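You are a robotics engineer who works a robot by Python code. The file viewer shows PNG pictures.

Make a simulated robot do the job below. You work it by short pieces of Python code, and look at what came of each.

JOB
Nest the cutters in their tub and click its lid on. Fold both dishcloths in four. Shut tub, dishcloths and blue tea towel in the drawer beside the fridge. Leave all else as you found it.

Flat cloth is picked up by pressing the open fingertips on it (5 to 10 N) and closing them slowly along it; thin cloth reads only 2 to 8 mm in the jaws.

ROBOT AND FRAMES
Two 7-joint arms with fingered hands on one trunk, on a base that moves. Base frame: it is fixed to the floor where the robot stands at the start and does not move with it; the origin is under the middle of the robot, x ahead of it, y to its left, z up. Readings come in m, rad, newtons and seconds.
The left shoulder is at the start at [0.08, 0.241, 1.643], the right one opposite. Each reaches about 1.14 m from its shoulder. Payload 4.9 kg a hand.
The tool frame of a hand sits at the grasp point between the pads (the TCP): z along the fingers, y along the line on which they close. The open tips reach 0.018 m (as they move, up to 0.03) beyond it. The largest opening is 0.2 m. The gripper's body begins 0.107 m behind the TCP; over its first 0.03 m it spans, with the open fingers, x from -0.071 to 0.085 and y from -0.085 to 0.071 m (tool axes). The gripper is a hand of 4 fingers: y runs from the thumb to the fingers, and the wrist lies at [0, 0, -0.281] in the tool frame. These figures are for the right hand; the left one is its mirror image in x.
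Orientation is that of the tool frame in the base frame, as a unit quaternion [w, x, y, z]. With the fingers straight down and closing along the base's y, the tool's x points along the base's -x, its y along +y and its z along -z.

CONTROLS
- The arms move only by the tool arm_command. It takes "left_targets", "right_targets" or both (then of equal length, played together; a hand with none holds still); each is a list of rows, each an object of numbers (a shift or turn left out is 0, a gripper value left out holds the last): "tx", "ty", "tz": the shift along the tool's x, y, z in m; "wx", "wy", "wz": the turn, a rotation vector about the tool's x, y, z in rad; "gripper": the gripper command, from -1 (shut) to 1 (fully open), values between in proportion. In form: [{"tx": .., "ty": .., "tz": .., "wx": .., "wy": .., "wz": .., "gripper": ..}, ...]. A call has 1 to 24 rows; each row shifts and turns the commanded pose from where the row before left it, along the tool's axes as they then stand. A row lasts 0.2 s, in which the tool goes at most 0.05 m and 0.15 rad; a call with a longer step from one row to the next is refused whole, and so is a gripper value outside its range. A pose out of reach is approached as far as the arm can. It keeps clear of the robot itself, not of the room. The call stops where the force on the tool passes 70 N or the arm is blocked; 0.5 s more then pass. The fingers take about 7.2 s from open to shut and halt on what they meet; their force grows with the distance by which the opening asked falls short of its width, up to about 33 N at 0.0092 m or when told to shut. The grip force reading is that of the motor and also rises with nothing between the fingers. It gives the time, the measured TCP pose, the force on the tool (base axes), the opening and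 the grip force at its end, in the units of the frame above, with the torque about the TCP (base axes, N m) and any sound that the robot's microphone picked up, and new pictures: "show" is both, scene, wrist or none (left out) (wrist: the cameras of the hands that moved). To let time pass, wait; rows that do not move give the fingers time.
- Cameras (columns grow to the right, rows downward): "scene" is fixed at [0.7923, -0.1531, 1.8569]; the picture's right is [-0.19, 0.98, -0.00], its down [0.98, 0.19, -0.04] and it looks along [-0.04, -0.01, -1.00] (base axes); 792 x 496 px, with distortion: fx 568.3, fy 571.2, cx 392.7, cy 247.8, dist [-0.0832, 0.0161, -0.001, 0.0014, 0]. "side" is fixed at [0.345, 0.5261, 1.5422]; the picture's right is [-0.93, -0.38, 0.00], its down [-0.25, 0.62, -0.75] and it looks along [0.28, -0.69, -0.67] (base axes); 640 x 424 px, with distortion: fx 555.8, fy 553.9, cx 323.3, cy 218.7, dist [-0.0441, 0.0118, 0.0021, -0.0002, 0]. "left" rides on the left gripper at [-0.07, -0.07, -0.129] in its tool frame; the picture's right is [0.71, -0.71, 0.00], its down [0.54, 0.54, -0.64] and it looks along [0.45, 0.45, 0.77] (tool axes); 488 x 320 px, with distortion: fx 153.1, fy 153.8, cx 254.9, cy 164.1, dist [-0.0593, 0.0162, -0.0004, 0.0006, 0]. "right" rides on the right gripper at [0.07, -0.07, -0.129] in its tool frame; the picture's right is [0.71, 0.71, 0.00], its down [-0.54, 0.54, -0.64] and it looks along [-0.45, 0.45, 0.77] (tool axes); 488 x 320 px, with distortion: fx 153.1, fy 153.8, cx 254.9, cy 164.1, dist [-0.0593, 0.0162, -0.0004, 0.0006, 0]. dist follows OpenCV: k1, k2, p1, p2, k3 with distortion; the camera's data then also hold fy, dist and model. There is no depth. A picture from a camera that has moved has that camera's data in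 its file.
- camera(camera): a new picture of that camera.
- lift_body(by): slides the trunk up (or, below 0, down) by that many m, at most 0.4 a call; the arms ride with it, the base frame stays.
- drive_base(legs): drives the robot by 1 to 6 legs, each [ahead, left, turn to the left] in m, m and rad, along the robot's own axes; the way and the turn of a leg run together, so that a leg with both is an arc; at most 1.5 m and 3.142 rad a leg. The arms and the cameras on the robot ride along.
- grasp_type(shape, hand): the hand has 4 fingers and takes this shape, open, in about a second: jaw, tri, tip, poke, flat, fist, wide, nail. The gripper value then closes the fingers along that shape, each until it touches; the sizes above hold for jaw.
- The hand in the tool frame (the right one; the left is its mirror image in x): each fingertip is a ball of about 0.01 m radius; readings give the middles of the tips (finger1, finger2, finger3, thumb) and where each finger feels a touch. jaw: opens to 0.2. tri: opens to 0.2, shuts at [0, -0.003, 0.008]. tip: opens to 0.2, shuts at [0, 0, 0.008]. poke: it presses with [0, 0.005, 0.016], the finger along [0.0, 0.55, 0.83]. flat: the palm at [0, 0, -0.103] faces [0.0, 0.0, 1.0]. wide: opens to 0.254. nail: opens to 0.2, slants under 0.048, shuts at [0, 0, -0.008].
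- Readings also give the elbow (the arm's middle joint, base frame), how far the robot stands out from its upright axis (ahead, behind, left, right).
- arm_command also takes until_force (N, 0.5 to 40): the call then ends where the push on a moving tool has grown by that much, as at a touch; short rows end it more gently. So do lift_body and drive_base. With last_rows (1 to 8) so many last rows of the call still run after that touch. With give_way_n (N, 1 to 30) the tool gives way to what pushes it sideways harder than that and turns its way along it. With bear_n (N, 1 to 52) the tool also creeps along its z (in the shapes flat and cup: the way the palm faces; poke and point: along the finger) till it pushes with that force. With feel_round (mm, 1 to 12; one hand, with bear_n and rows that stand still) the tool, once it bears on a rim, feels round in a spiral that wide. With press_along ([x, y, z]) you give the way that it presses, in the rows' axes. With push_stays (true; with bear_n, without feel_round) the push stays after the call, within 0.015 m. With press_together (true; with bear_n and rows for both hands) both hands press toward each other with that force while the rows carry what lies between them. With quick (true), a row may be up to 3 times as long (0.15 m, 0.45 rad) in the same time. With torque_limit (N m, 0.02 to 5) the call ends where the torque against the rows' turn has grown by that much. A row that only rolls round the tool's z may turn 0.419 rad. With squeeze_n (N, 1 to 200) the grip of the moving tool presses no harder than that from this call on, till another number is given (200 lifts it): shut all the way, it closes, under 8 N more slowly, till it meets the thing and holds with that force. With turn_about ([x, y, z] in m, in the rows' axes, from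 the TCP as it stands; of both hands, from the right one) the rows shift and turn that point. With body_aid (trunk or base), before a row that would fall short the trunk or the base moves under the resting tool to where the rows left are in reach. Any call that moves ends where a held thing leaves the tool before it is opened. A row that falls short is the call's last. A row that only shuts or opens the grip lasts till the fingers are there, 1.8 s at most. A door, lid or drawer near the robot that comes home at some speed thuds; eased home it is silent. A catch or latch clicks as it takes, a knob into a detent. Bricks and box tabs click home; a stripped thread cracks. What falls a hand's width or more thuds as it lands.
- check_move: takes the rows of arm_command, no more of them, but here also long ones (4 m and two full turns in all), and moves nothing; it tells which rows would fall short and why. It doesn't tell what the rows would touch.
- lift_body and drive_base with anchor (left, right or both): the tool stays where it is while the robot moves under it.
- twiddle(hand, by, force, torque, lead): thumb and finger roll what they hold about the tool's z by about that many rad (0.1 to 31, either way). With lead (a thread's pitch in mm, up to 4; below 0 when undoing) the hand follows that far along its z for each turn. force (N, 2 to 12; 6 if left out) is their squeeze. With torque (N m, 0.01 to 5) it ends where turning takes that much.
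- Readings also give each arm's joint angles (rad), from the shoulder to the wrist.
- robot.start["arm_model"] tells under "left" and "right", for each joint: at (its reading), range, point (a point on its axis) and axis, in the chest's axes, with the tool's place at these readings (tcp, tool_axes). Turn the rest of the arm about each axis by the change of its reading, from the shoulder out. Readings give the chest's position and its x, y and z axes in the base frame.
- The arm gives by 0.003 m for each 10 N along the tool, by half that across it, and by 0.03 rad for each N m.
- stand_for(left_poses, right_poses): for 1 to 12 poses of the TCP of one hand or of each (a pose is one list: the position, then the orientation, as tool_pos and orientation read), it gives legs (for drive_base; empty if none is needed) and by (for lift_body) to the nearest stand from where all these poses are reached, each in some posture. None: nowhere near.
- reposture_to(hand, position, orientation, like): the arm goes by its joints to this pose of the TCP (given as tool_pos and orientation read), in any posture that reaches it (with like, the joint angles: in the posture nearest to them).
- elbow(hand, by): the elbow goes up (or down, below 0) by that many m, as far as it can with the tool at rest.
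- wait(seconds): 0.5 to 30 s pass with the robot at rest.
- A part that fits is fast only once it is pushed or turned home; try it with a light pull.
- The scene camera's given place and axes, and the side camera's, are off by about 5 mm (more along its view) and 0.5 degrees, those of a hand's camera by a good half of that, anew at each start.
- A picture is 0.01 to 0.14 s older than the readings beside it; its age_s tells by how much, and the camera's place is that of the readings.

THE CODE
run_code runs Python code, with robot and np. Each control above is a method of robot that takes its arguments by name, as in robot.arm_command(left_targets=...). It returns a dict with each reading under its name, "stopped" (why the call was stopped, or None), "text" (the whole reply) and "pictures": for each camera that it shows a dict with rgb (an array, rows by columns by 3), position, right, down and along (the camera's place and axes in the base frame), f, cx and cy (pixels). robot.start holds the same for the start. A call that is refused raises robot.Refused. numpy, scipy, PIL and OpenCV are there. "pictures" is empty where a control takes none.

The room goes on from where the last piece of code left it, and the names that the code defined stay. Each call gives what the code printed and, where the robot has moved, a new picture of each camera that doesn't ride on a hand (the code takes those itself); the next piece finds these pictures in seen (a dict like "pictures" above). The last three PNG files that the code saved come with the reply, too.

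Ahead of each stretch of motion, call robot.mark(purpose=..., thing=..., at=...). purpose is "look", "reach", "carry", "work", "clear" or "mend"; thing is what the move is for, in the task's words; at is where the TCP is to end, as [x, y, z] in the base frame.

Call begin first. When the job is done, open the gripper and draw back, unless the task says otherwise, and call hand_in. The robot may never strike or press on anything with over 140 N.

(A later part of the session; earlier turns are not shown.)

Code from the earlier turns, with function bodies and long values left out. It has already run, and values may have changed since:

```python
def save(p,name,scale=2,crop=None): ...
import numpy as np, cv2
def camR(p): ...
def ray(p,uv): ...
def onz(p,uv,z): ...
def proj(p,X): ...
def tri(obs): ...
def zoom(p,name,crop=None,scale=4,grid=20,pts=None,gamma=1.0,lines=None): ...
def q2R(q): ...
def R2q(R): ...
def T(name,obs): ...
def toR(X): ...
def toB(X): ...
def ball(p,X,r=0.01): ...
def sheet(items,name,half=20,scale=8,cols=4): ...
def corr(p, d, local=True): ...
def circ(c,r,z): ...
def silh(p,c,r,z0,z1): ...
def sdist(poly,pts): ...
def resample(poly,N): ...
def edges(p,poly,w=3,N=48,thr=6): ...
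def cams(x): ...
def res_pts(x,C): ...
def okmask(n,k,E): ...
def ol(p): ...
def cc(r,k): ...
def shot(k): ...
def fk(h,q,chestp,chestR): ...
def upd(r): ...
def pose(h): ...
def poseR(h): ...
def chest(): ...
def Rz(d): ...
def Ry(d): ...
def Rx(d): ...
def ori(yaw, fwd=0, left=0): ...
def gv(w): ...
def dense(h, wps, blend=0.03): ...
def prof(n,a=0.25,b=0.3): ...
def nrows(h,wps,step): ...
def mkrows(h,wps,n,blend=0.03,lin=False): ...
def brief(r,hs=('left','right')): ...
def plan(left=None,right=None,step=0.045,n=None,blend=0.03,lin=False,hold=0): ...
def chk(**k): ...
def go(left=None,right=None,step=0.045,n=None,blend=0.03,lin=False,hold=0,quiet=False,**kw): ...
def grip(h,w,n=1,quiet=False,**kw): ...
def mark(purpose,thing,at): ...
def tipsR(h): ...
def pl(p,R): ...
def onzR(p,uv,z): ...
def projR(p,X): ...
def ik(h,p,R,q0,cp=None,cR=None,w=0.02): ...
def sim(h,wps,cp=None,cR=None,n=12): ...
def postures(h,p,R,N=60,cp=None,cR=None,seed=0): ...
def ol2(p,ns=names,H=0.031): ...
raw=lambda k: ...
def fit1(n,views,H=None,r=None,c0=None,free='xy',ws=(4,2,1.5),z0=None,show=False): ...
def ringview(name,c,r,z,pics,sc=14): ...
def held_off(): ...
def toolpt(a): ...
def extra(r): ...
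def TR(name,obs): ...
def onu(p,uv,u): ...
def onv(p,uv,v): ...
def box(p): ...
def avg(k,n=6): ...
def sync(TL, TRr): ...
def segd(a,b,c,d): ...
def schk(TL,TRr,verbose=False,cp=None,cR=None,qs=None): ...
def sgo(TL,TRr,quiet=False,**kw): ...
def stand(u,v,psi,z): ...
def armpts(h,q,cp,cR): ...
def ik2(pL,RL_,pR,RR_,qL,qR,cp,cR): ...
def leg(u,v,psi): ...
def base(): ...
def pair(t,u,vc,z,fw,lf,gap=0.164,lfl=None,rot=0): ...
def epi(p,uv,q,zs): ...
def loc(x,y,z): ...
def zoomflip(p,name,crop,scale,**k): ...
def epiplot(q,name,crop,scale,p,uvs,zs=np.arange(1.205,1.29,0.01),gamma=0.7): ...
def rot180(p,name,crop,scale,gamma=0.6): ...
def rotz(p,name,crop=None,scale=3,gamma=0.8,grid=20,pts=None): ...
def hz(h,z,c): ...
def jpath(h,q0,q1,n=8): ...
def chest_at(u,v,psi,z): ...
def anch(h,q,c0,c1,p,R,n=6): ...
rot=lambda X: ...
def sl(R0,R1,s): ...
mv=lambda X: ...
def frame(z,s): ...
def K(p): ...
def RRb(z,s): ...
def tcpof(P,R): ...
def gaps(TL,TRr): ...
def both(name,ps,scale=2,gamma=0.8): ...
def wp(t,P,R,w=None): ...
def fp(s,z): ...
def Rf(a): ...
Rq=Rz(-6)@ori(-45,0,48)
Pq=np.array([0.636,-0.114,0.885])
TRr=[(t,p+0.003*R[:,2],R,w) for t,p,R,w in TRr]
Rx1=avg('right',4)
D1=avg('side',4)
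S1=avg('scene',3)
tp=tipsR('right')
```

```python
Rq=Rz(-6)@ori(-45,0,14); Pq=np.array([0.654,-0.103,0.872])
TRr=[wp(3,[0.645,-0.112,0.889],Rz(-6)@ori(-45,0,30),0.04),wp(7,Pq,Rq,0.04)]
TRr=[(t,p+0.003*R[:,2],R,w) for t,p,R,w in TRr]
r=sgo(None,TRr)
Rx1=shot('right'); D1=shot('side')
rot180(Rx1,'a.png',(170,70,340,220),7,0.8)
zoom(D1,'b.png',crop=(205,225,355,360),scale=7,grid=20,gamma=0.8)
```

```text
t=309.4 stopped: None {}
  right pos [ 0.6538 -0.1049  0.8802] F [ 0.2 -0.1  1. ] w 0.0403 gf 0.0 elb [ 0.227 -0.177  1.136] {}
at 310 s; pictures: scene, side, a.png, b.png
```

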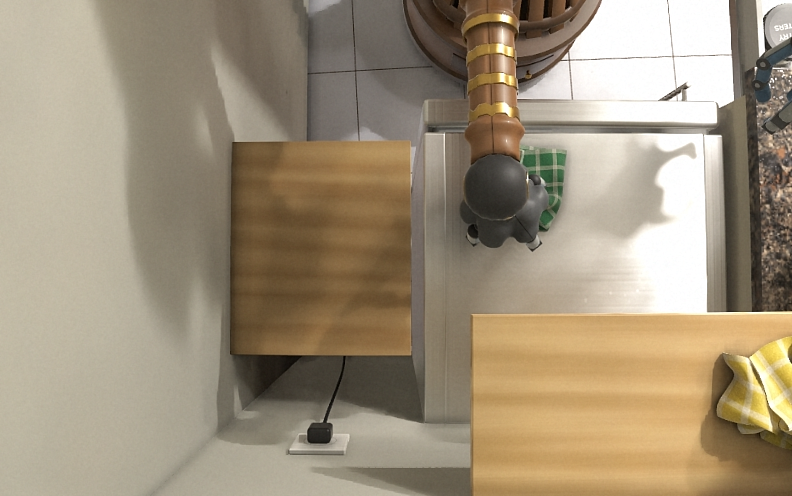

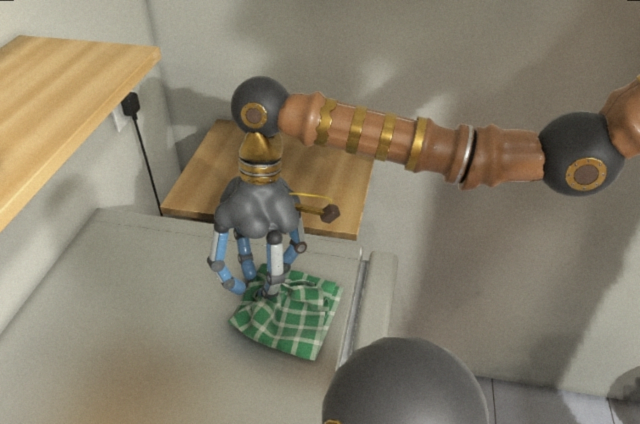

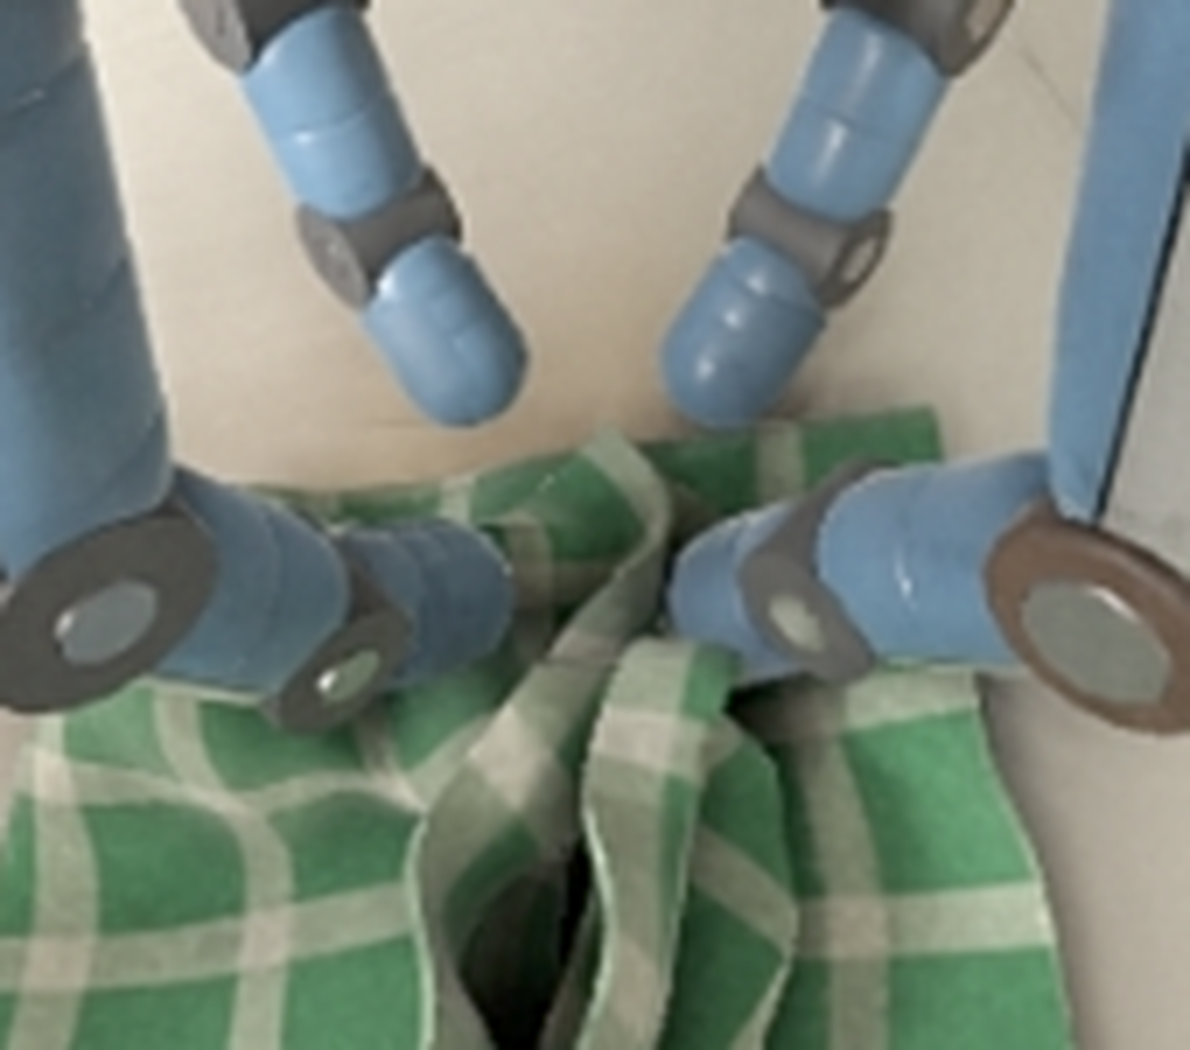

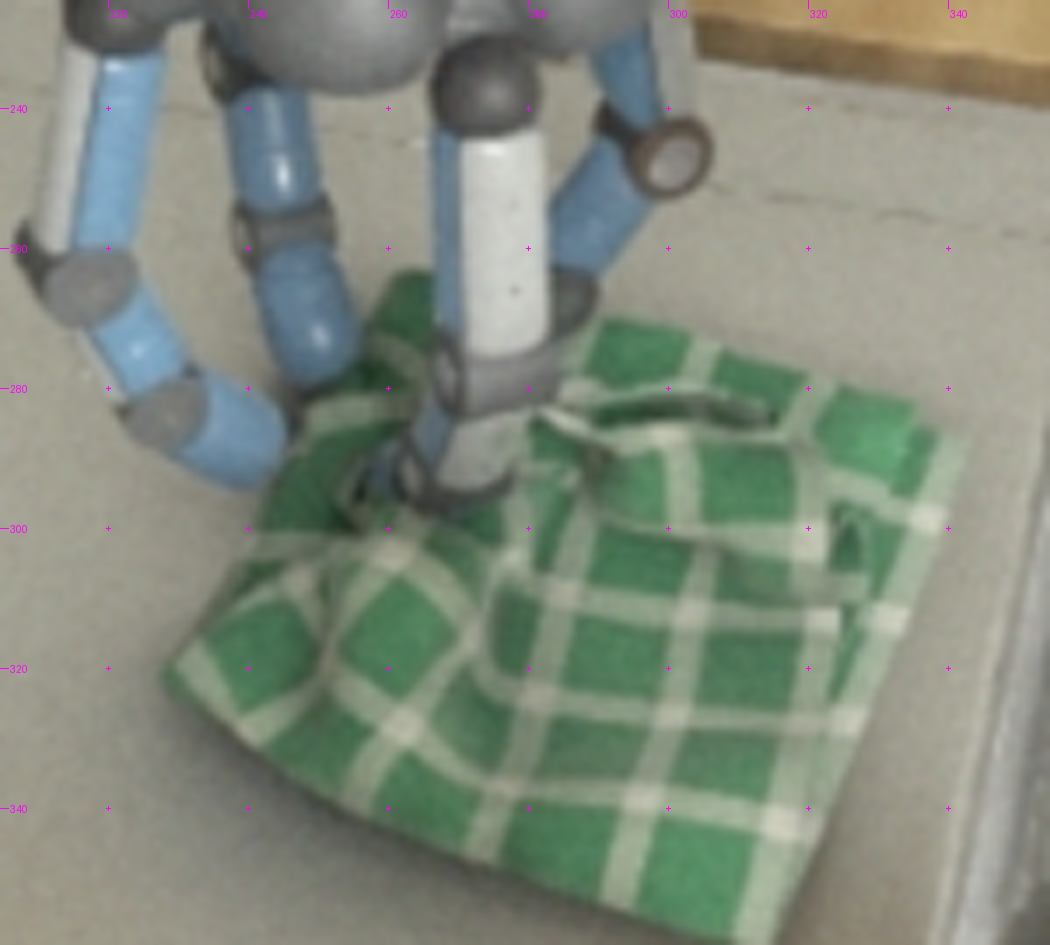

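```python
r0,RR0=poseR('right')
TRr=[(3,r0+[-0.005,0,-0.001],Rq,0.0),(9,r0+[-0.005,0,-0.001],Rq,0.0)]
r=sgo(None,TRr,squeeze_n=20)
Rx1=shot('right'); rot180(Rx1,'c.png',(170,70,340,220),6,0.8)
mark('work','green dishcloth',[0.655,-0.15,0.88])
TRr=[wp(4,[0.652,-0.118,0.897],Rz(-6)@ori(-45,0,28)),wp(8,[0.654,-0.143,0.893],Rz(-6)@ori(-45,0,42))]
r=sgo(None,TRr)
Rx1=shot('right'); D1=shot('side')
rot180(Rx1,'a.png',(150,20,380,220),5,0.8)
zoom(D1,'b.png',crop=(205,225,355,370),scale=7,grid=20,gamma=0.8)
```

```text
t=311.7 stopped: None {}
  right pos [ 0.649  -0.1053  0.8791] F [ 0.1 -0.3  1.8] w 0.0 gf 20.0 elb [ 0.222 -0.177  1.132] {}
t=313.7 stopped: None {}
  right pos [ 0.6529 -0.1504  0.9009] F [-0.4 -0.3  1.2] w 0.0 gf 19.9 elb [ 0.231 -0.225  1.136] {}
at 314 s; pictures: scene, side, c.png, a.png, b.png
```

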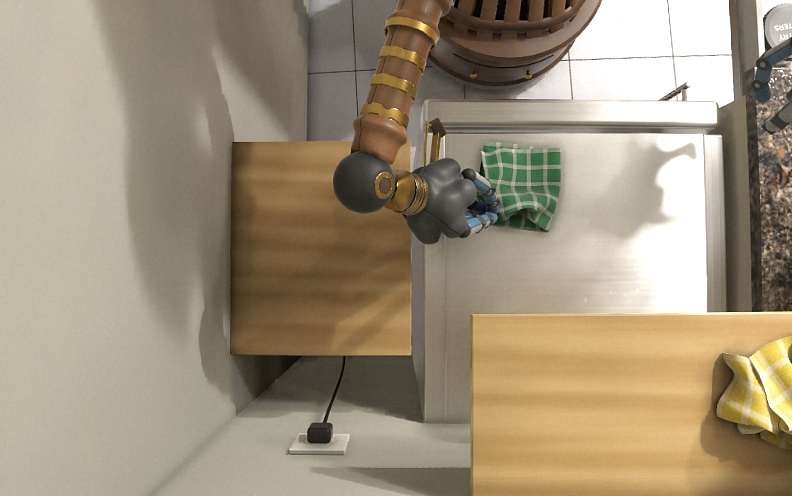

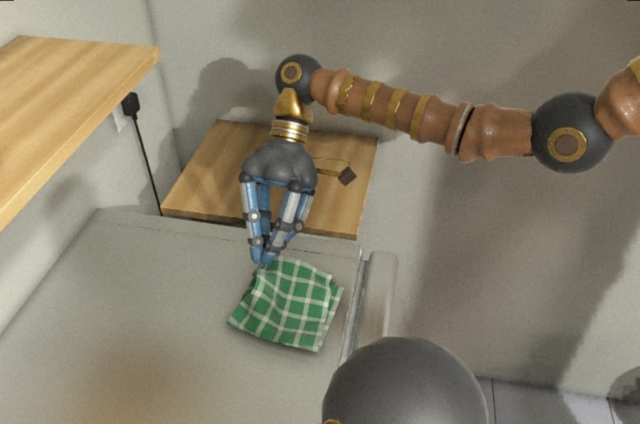

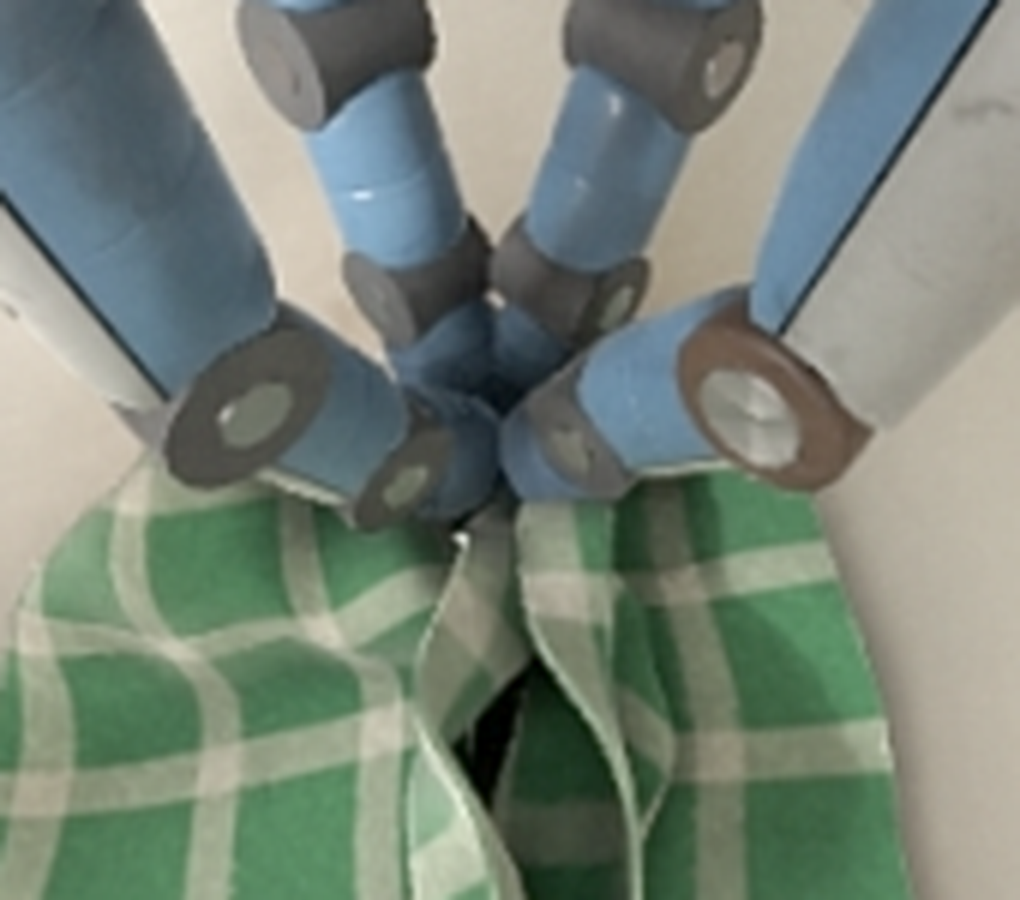

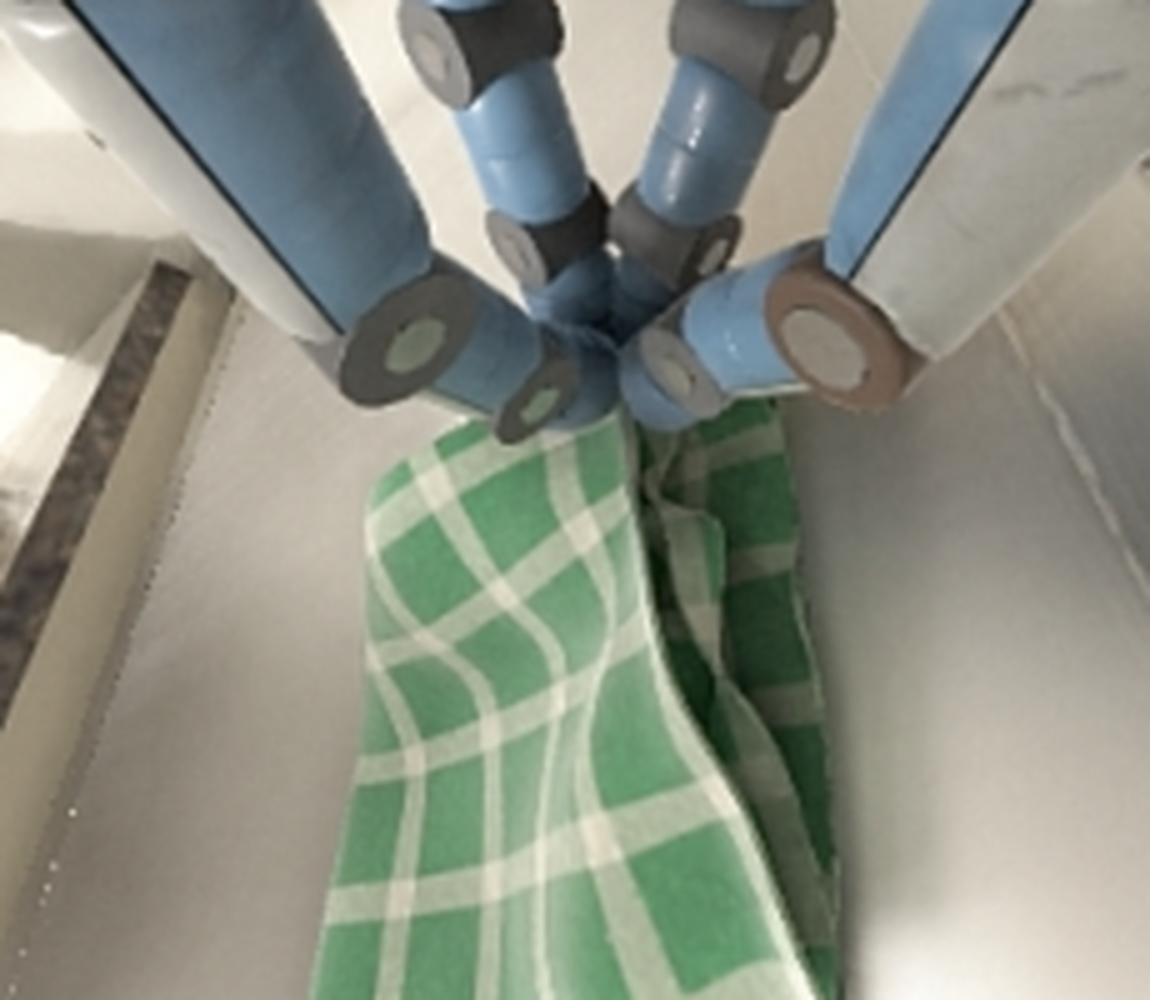

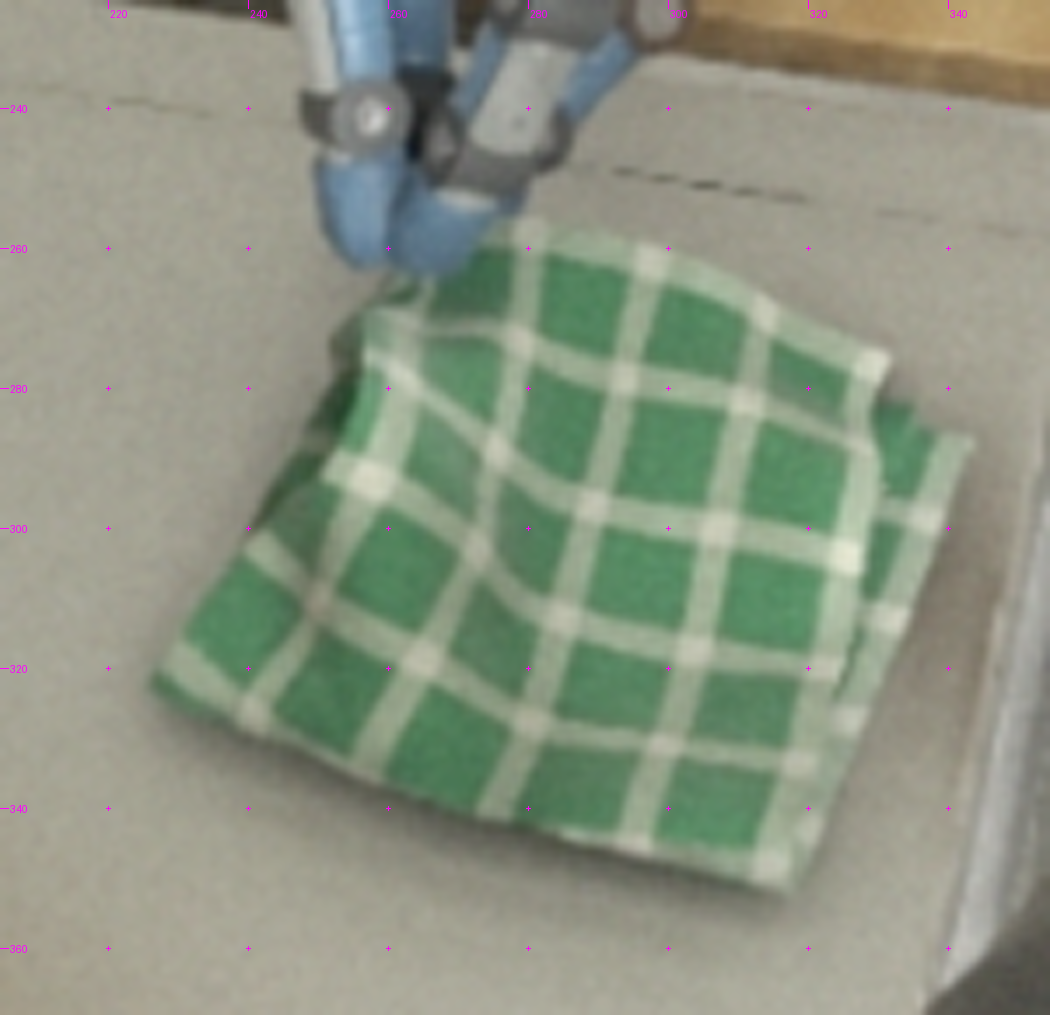

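```python
Rq=Rz(-6)@ori(-45,0,45)
t_,pe,_,_=wp(4,[0.661,-0.151,0.877],Rq)
TRr=[(4,pe,Rq,None),(5,pe,Rq,0.0),(10,pe+[0,0,0.002],Rq,0.03),(13,pe+[0,-0.035,0.02],Rq,0.03),(17,pe+[-0.02,-0.08,0.10],Rq,0.03)]
TRr=[(4,pe,Rq,None)]
r=sgo(None,TRr,quiet=True)
mark('clear','green dishcloth',list(pe+[-0.02,-0.08,0.10]))
TRr=[(5,pe+[0,0,0.002],Rq,0.03),(8,pe+[0,-0.035,0.02],Rq,0.03),(12,pe+[-0.02,-0.08,0.10],Rq,0.03)]
r=sgo(None,TRr)
Rx1=shot('right'); S1=avg('scene',3); D1=avg('side',3)
rot180(Rx1,'a.png',(200,0,420,170),6,0.8)
zoom(D1,'b.png',crop=(205,245,355,380),scale=7,grid=20,gamma=0.8)
zoom(S1,'c.png',crop=(460,125,590,245),scale=8,grid=10,gamma=0.9)
```

```text
t=318.5 stopped: None {}
  right pos [ 0.6398 -0.2383  0.985 ] F [-0.3  0.4  2. ] w 0.0304 gf 0.1 elb [ 0.241 -0.257  1.147] {}
at 319 s; pictures: scene, side, a.png, b.png, c.png
```

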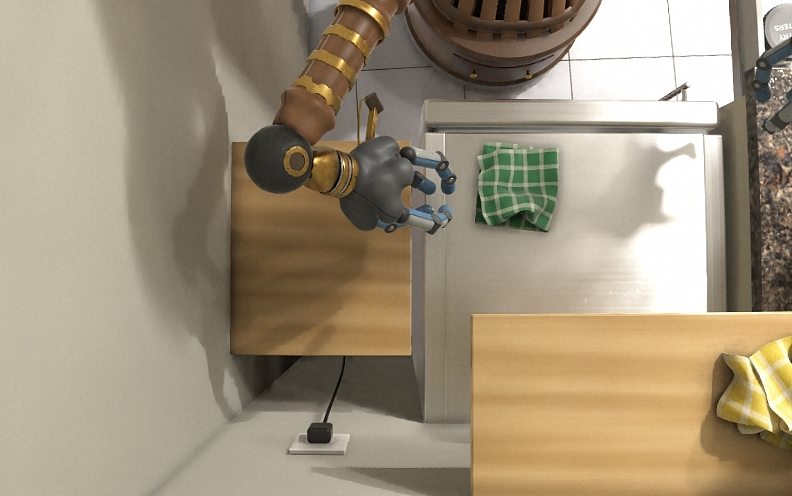

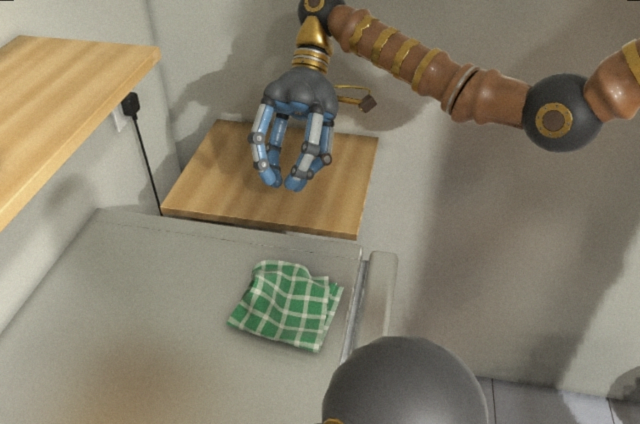

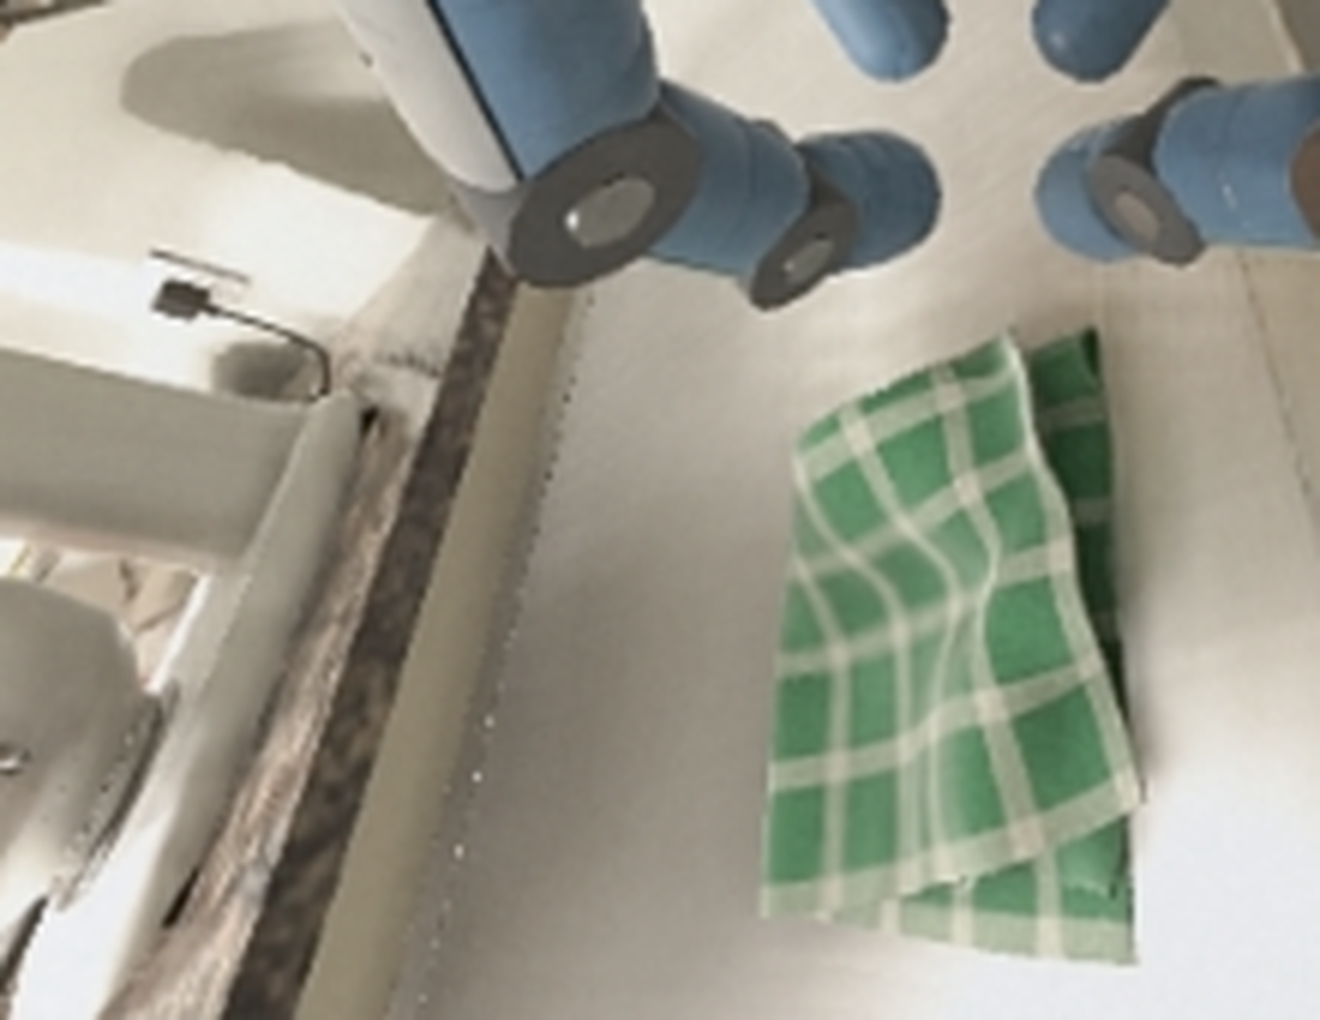

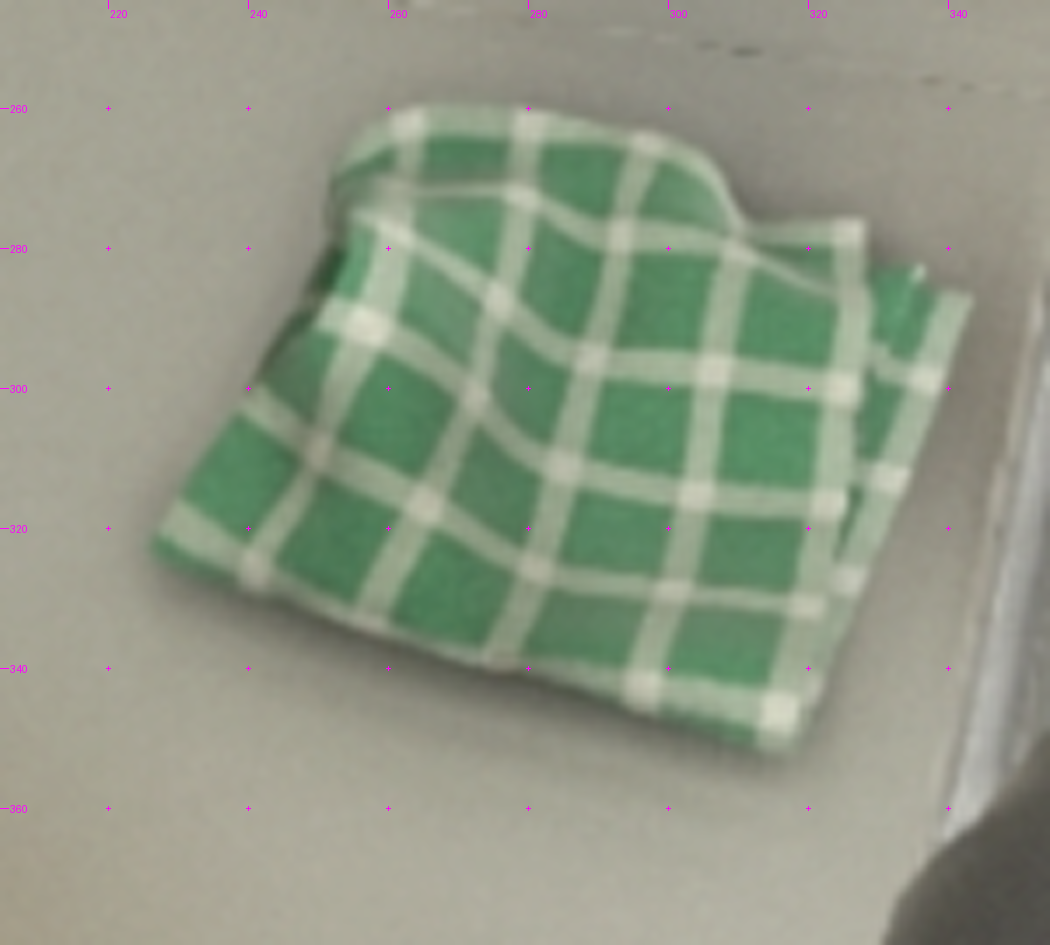

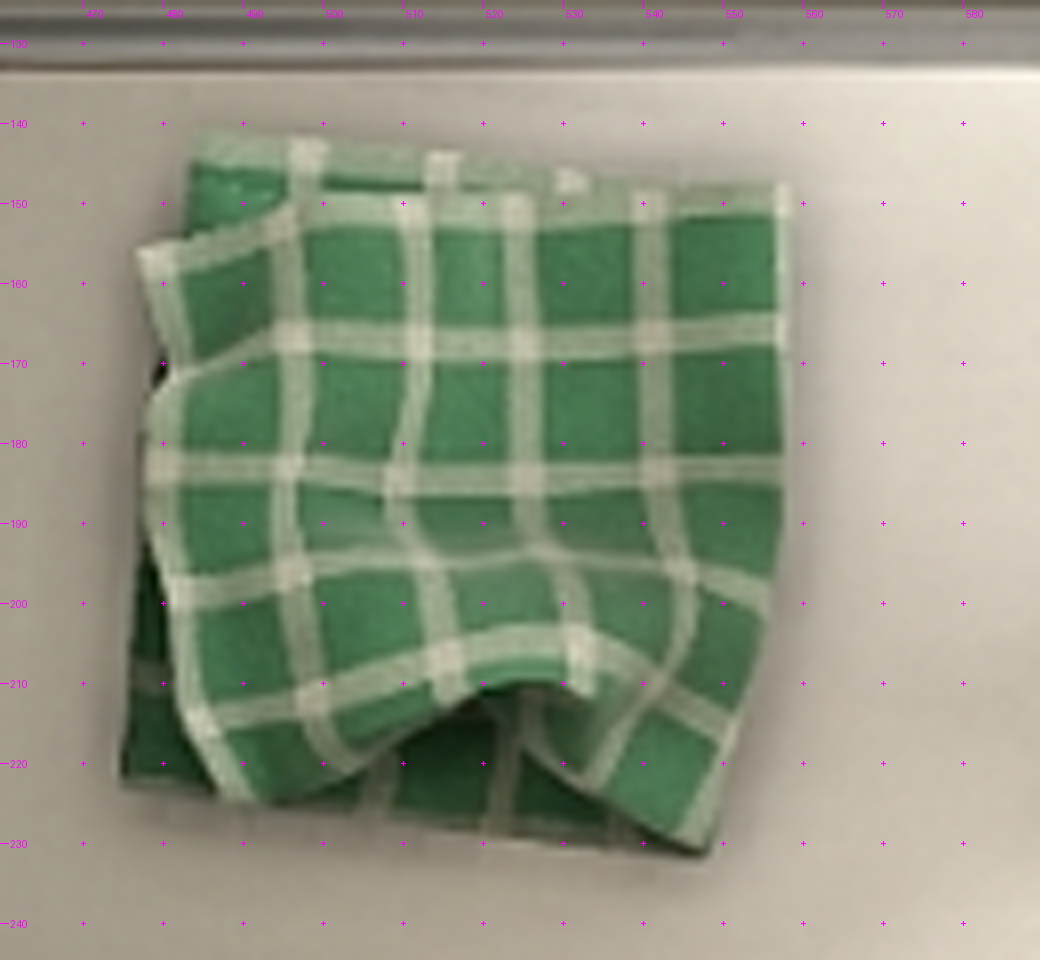

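```python
print([onzR(S1,p_,0.86).round(3) for p_ in [(557.5,150),(557.5,175),(557,190),(555,202)]])
Pg=np.array([0.598,-0.026,0.8725]); Rg=Rz(-3)@ori(-135,0,-4.5)
l0,RL0=poseR('left')
TL=[(8,np.array([0.575,0.05,0.96]),sl(RL0,Rg,.8),0.05),(12,Pg+[0,0,0.035],Rg,0.05)]
q=schk(TL,None,verbose=4)
mark('reach','green dishcloth',list(Pg))
r=sgo(TL,None)
Lx=shot('left'); tp=tipsR('left'); dn=[[t[0],t[1],0.853] for t in tp]
zoom(Lx,'a.png',crop=(110,50,370,240),scale=5,grid=20,gamma=0.8,pts=[projR(Lx,x) for x in dn])
```

```text
[array([ 0.539, -0.009,  0.86 ]), array([ 0.584, -0.01 ,  0.86 ]), array([ 0.61 , -0.012,  0.86 ]), array([ 0.631, -0.016,  0.86 ])]
left 12 max step 0.046 0.039
['every row is in reach']
4  [0.53 0.2  0.99] [ 0.9  0.9 -1.5  1.9  0.8 -1.7  0.1] 0.00 el [0.2  0.51 1.2 ] |
8  [0.57 0.05 0.96] [ 0.4  0.9 -1.4  1.5  0.9 -1.6  0.1] 0.00 el [0.29 0.38 1.22] |
12  [ 0.6  -0.03  0.91] [ 0.2  1.  -1.3  1.1  1.  -1.5  0.1] 0.00 el [0.32 0.3  1.23] |
t=321.9 stopped: None {}
  left pos [ 0.5978 -0.0253  0.906 ] F [-0.5 -0.5 -1.4] w 0.0505 gf 0.1 elb [0.314 0.301 1.229] {}
at 322 s; pictures: scene, side, a.png
```

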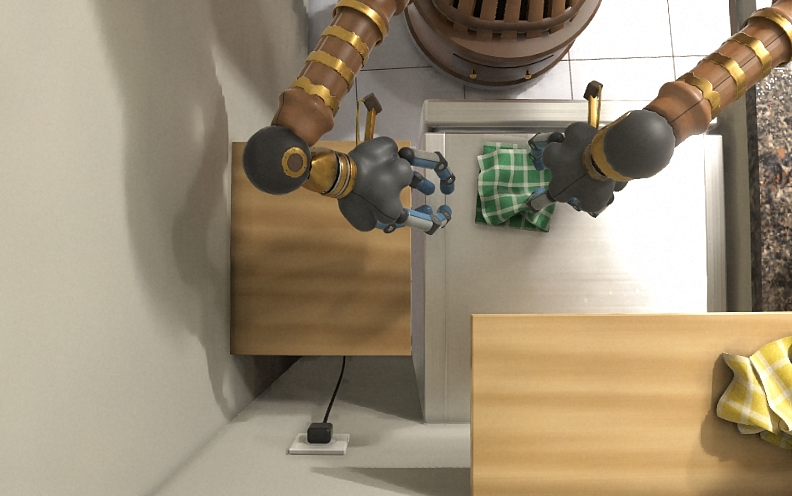

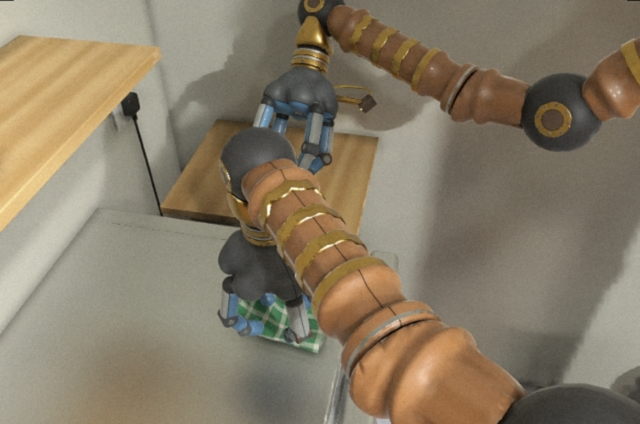

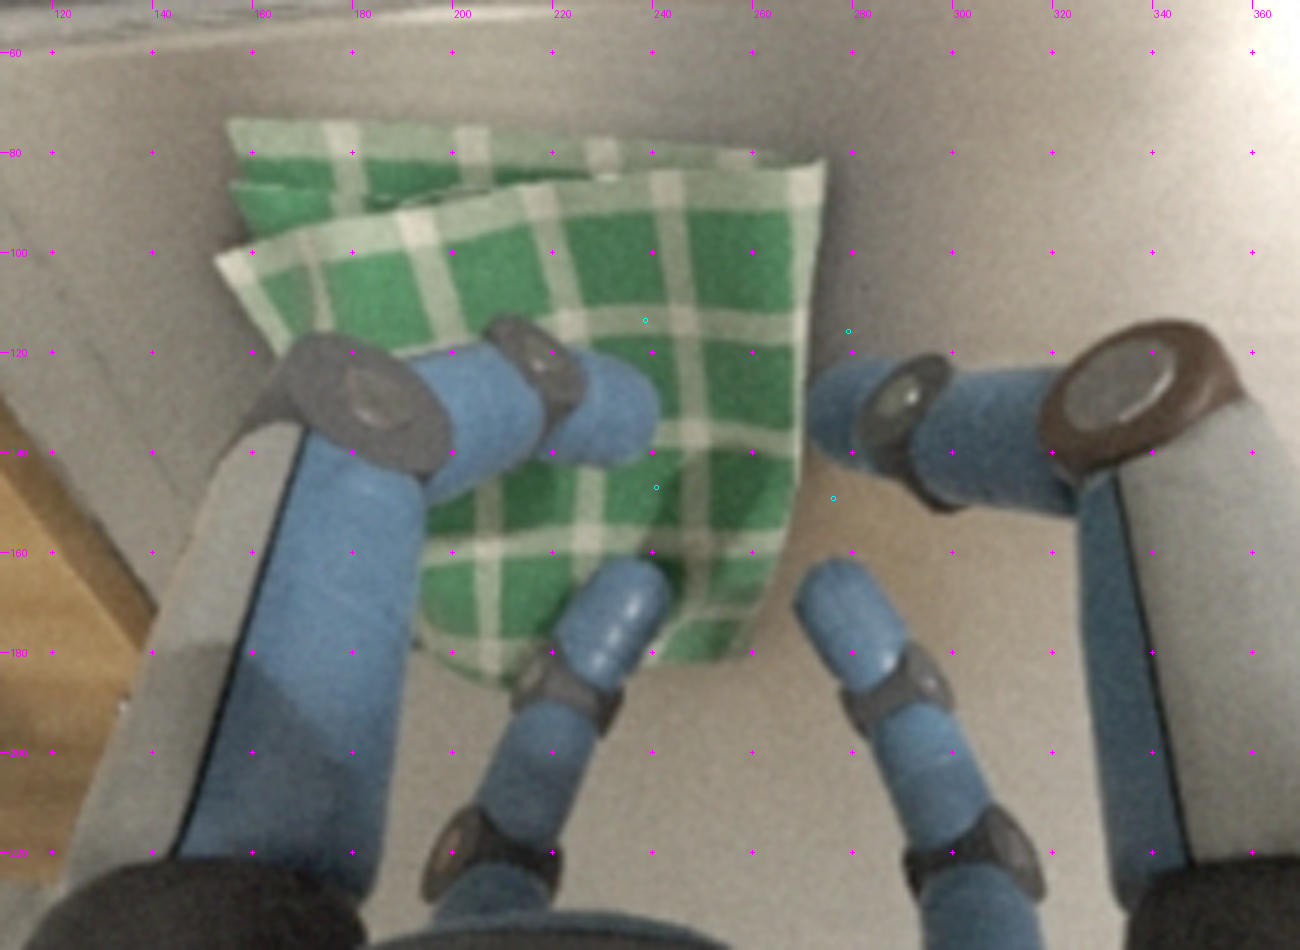

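```python
Pg=np.array([0.601,-0.027,0.8715])
r=go(left=[(Pg,Rg,0.05)],n=4)
mark('work','green dishcloth',list(Pg))
r=upd(robot.arm_command(left_targets=[dict(gripper=gv(0.05))]*3+[dict(gripper=-1)]*2,bear_n=6,squeeze_n=22)); brief(r,['left']); print(tipsR('left'))
Lx=shot('left'); S1=shot('scene'); Rx1=shot('right')
rot180(Lx,'a.png',(110,50,370,220),5,0.8)
zoom(S1,'b.png',crop=(460,125,590,245),scale=7,grid=10,gamma=0.9)
```

```text
t=323.1 stopped: None {}
  left pos [ 0.6011 -0.027   0.8716] F [ 1.9 -2.3  0.7] w 0.0507 gf 0.0 elb [0.309 0.287 1.221] {}
t=326.4 stopped: None {}
  left pos [ 0.6017 -0.0262  0.8733] F [0.8 0.7 3. ] w 0.0 gf 21.2 elb [0.309 0.288 1.222] {}
[[ 0.5887 -0.0376  0.8668]
 [ 0.6081 -0.0398  0.8661]
 [ 0.6089 -0.0225  0.8617]
 [ 0.596  -0.0212  0.8617]]
at 327 s; pictures: scene, side, a.png, b.png
```

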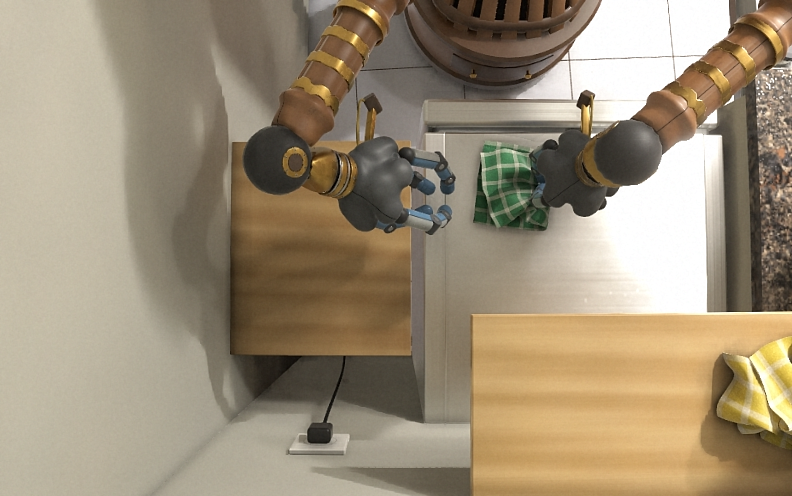

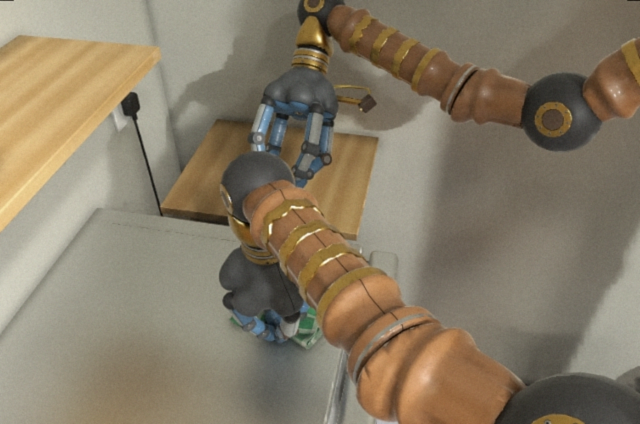

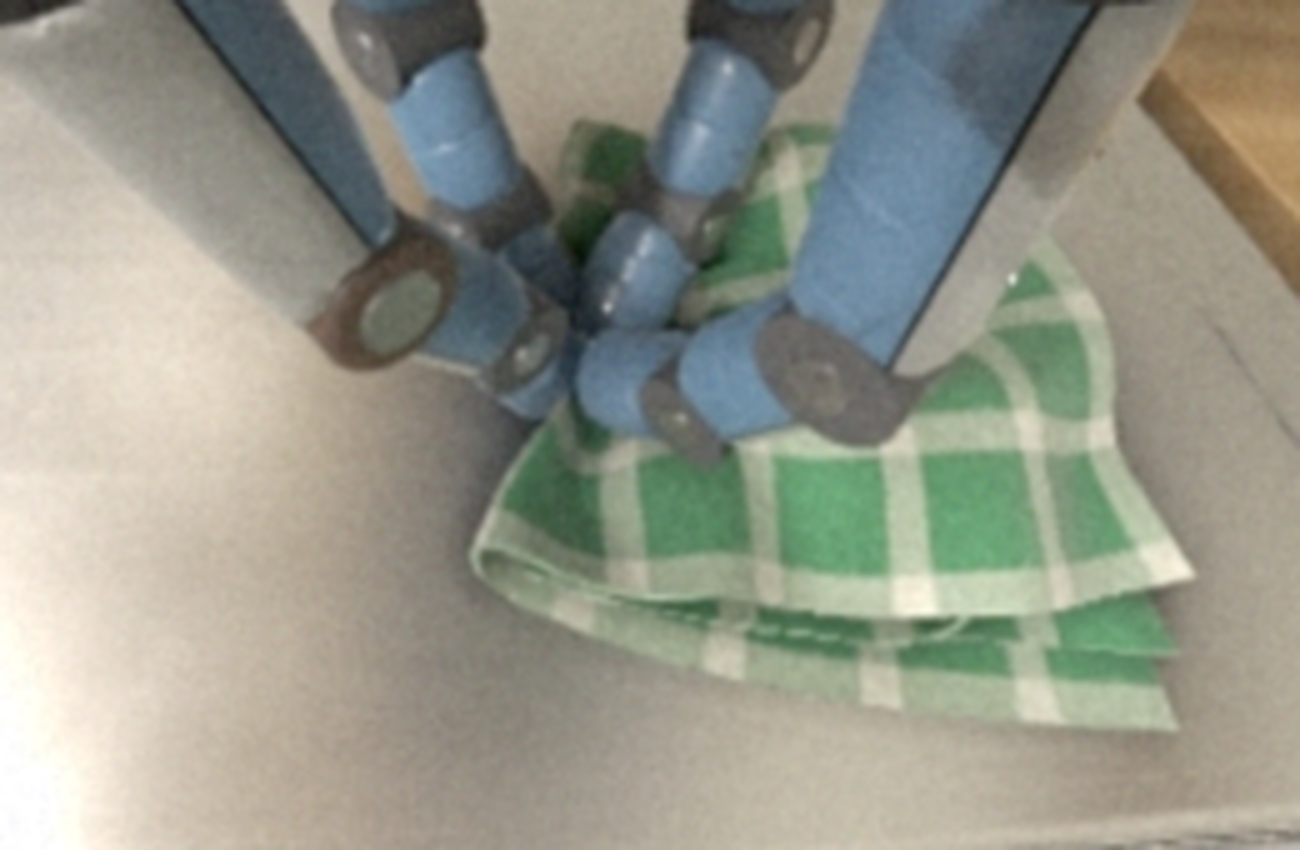

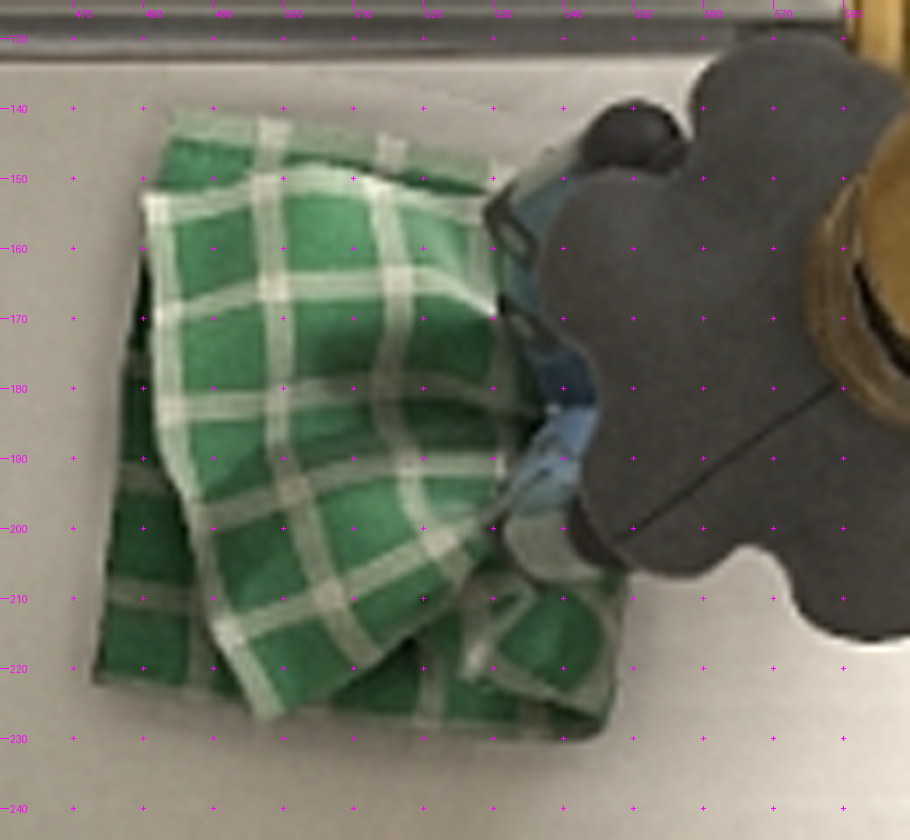

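```python
Rc1=Rz(-3)@ori(-135,0,-25)
TL=[wp(4,[0.60,-0.035,0.905],Rz(-3)@ori(-135,0,-12)),wp(12,[0.575,-0.02,1.04],Rc1)]
mark('carry','green dishcloth',[0.245,0.70,0.81])
r=sgo(TL,None)
Lx=shot('left'); S1=shot('scene'); D1=shot('side')
rot180(Lx,'a.png',(110,20,370,220),5,0.8)
zoom(S1,'b.png',crop=(480,80,640,230),scale=7,grid=10,gamma=0.8)
```

```text
t=329.4 stopped: None {}
  left pos [ 0.5745 -0.0152  1.0485] F [ 1.3 -0.5 -0.4] w 0.0 gf 22.3 elb [0.283 0.385 1.213] {}
at 330 s; pictures: scene, side, a.png, b.png
```

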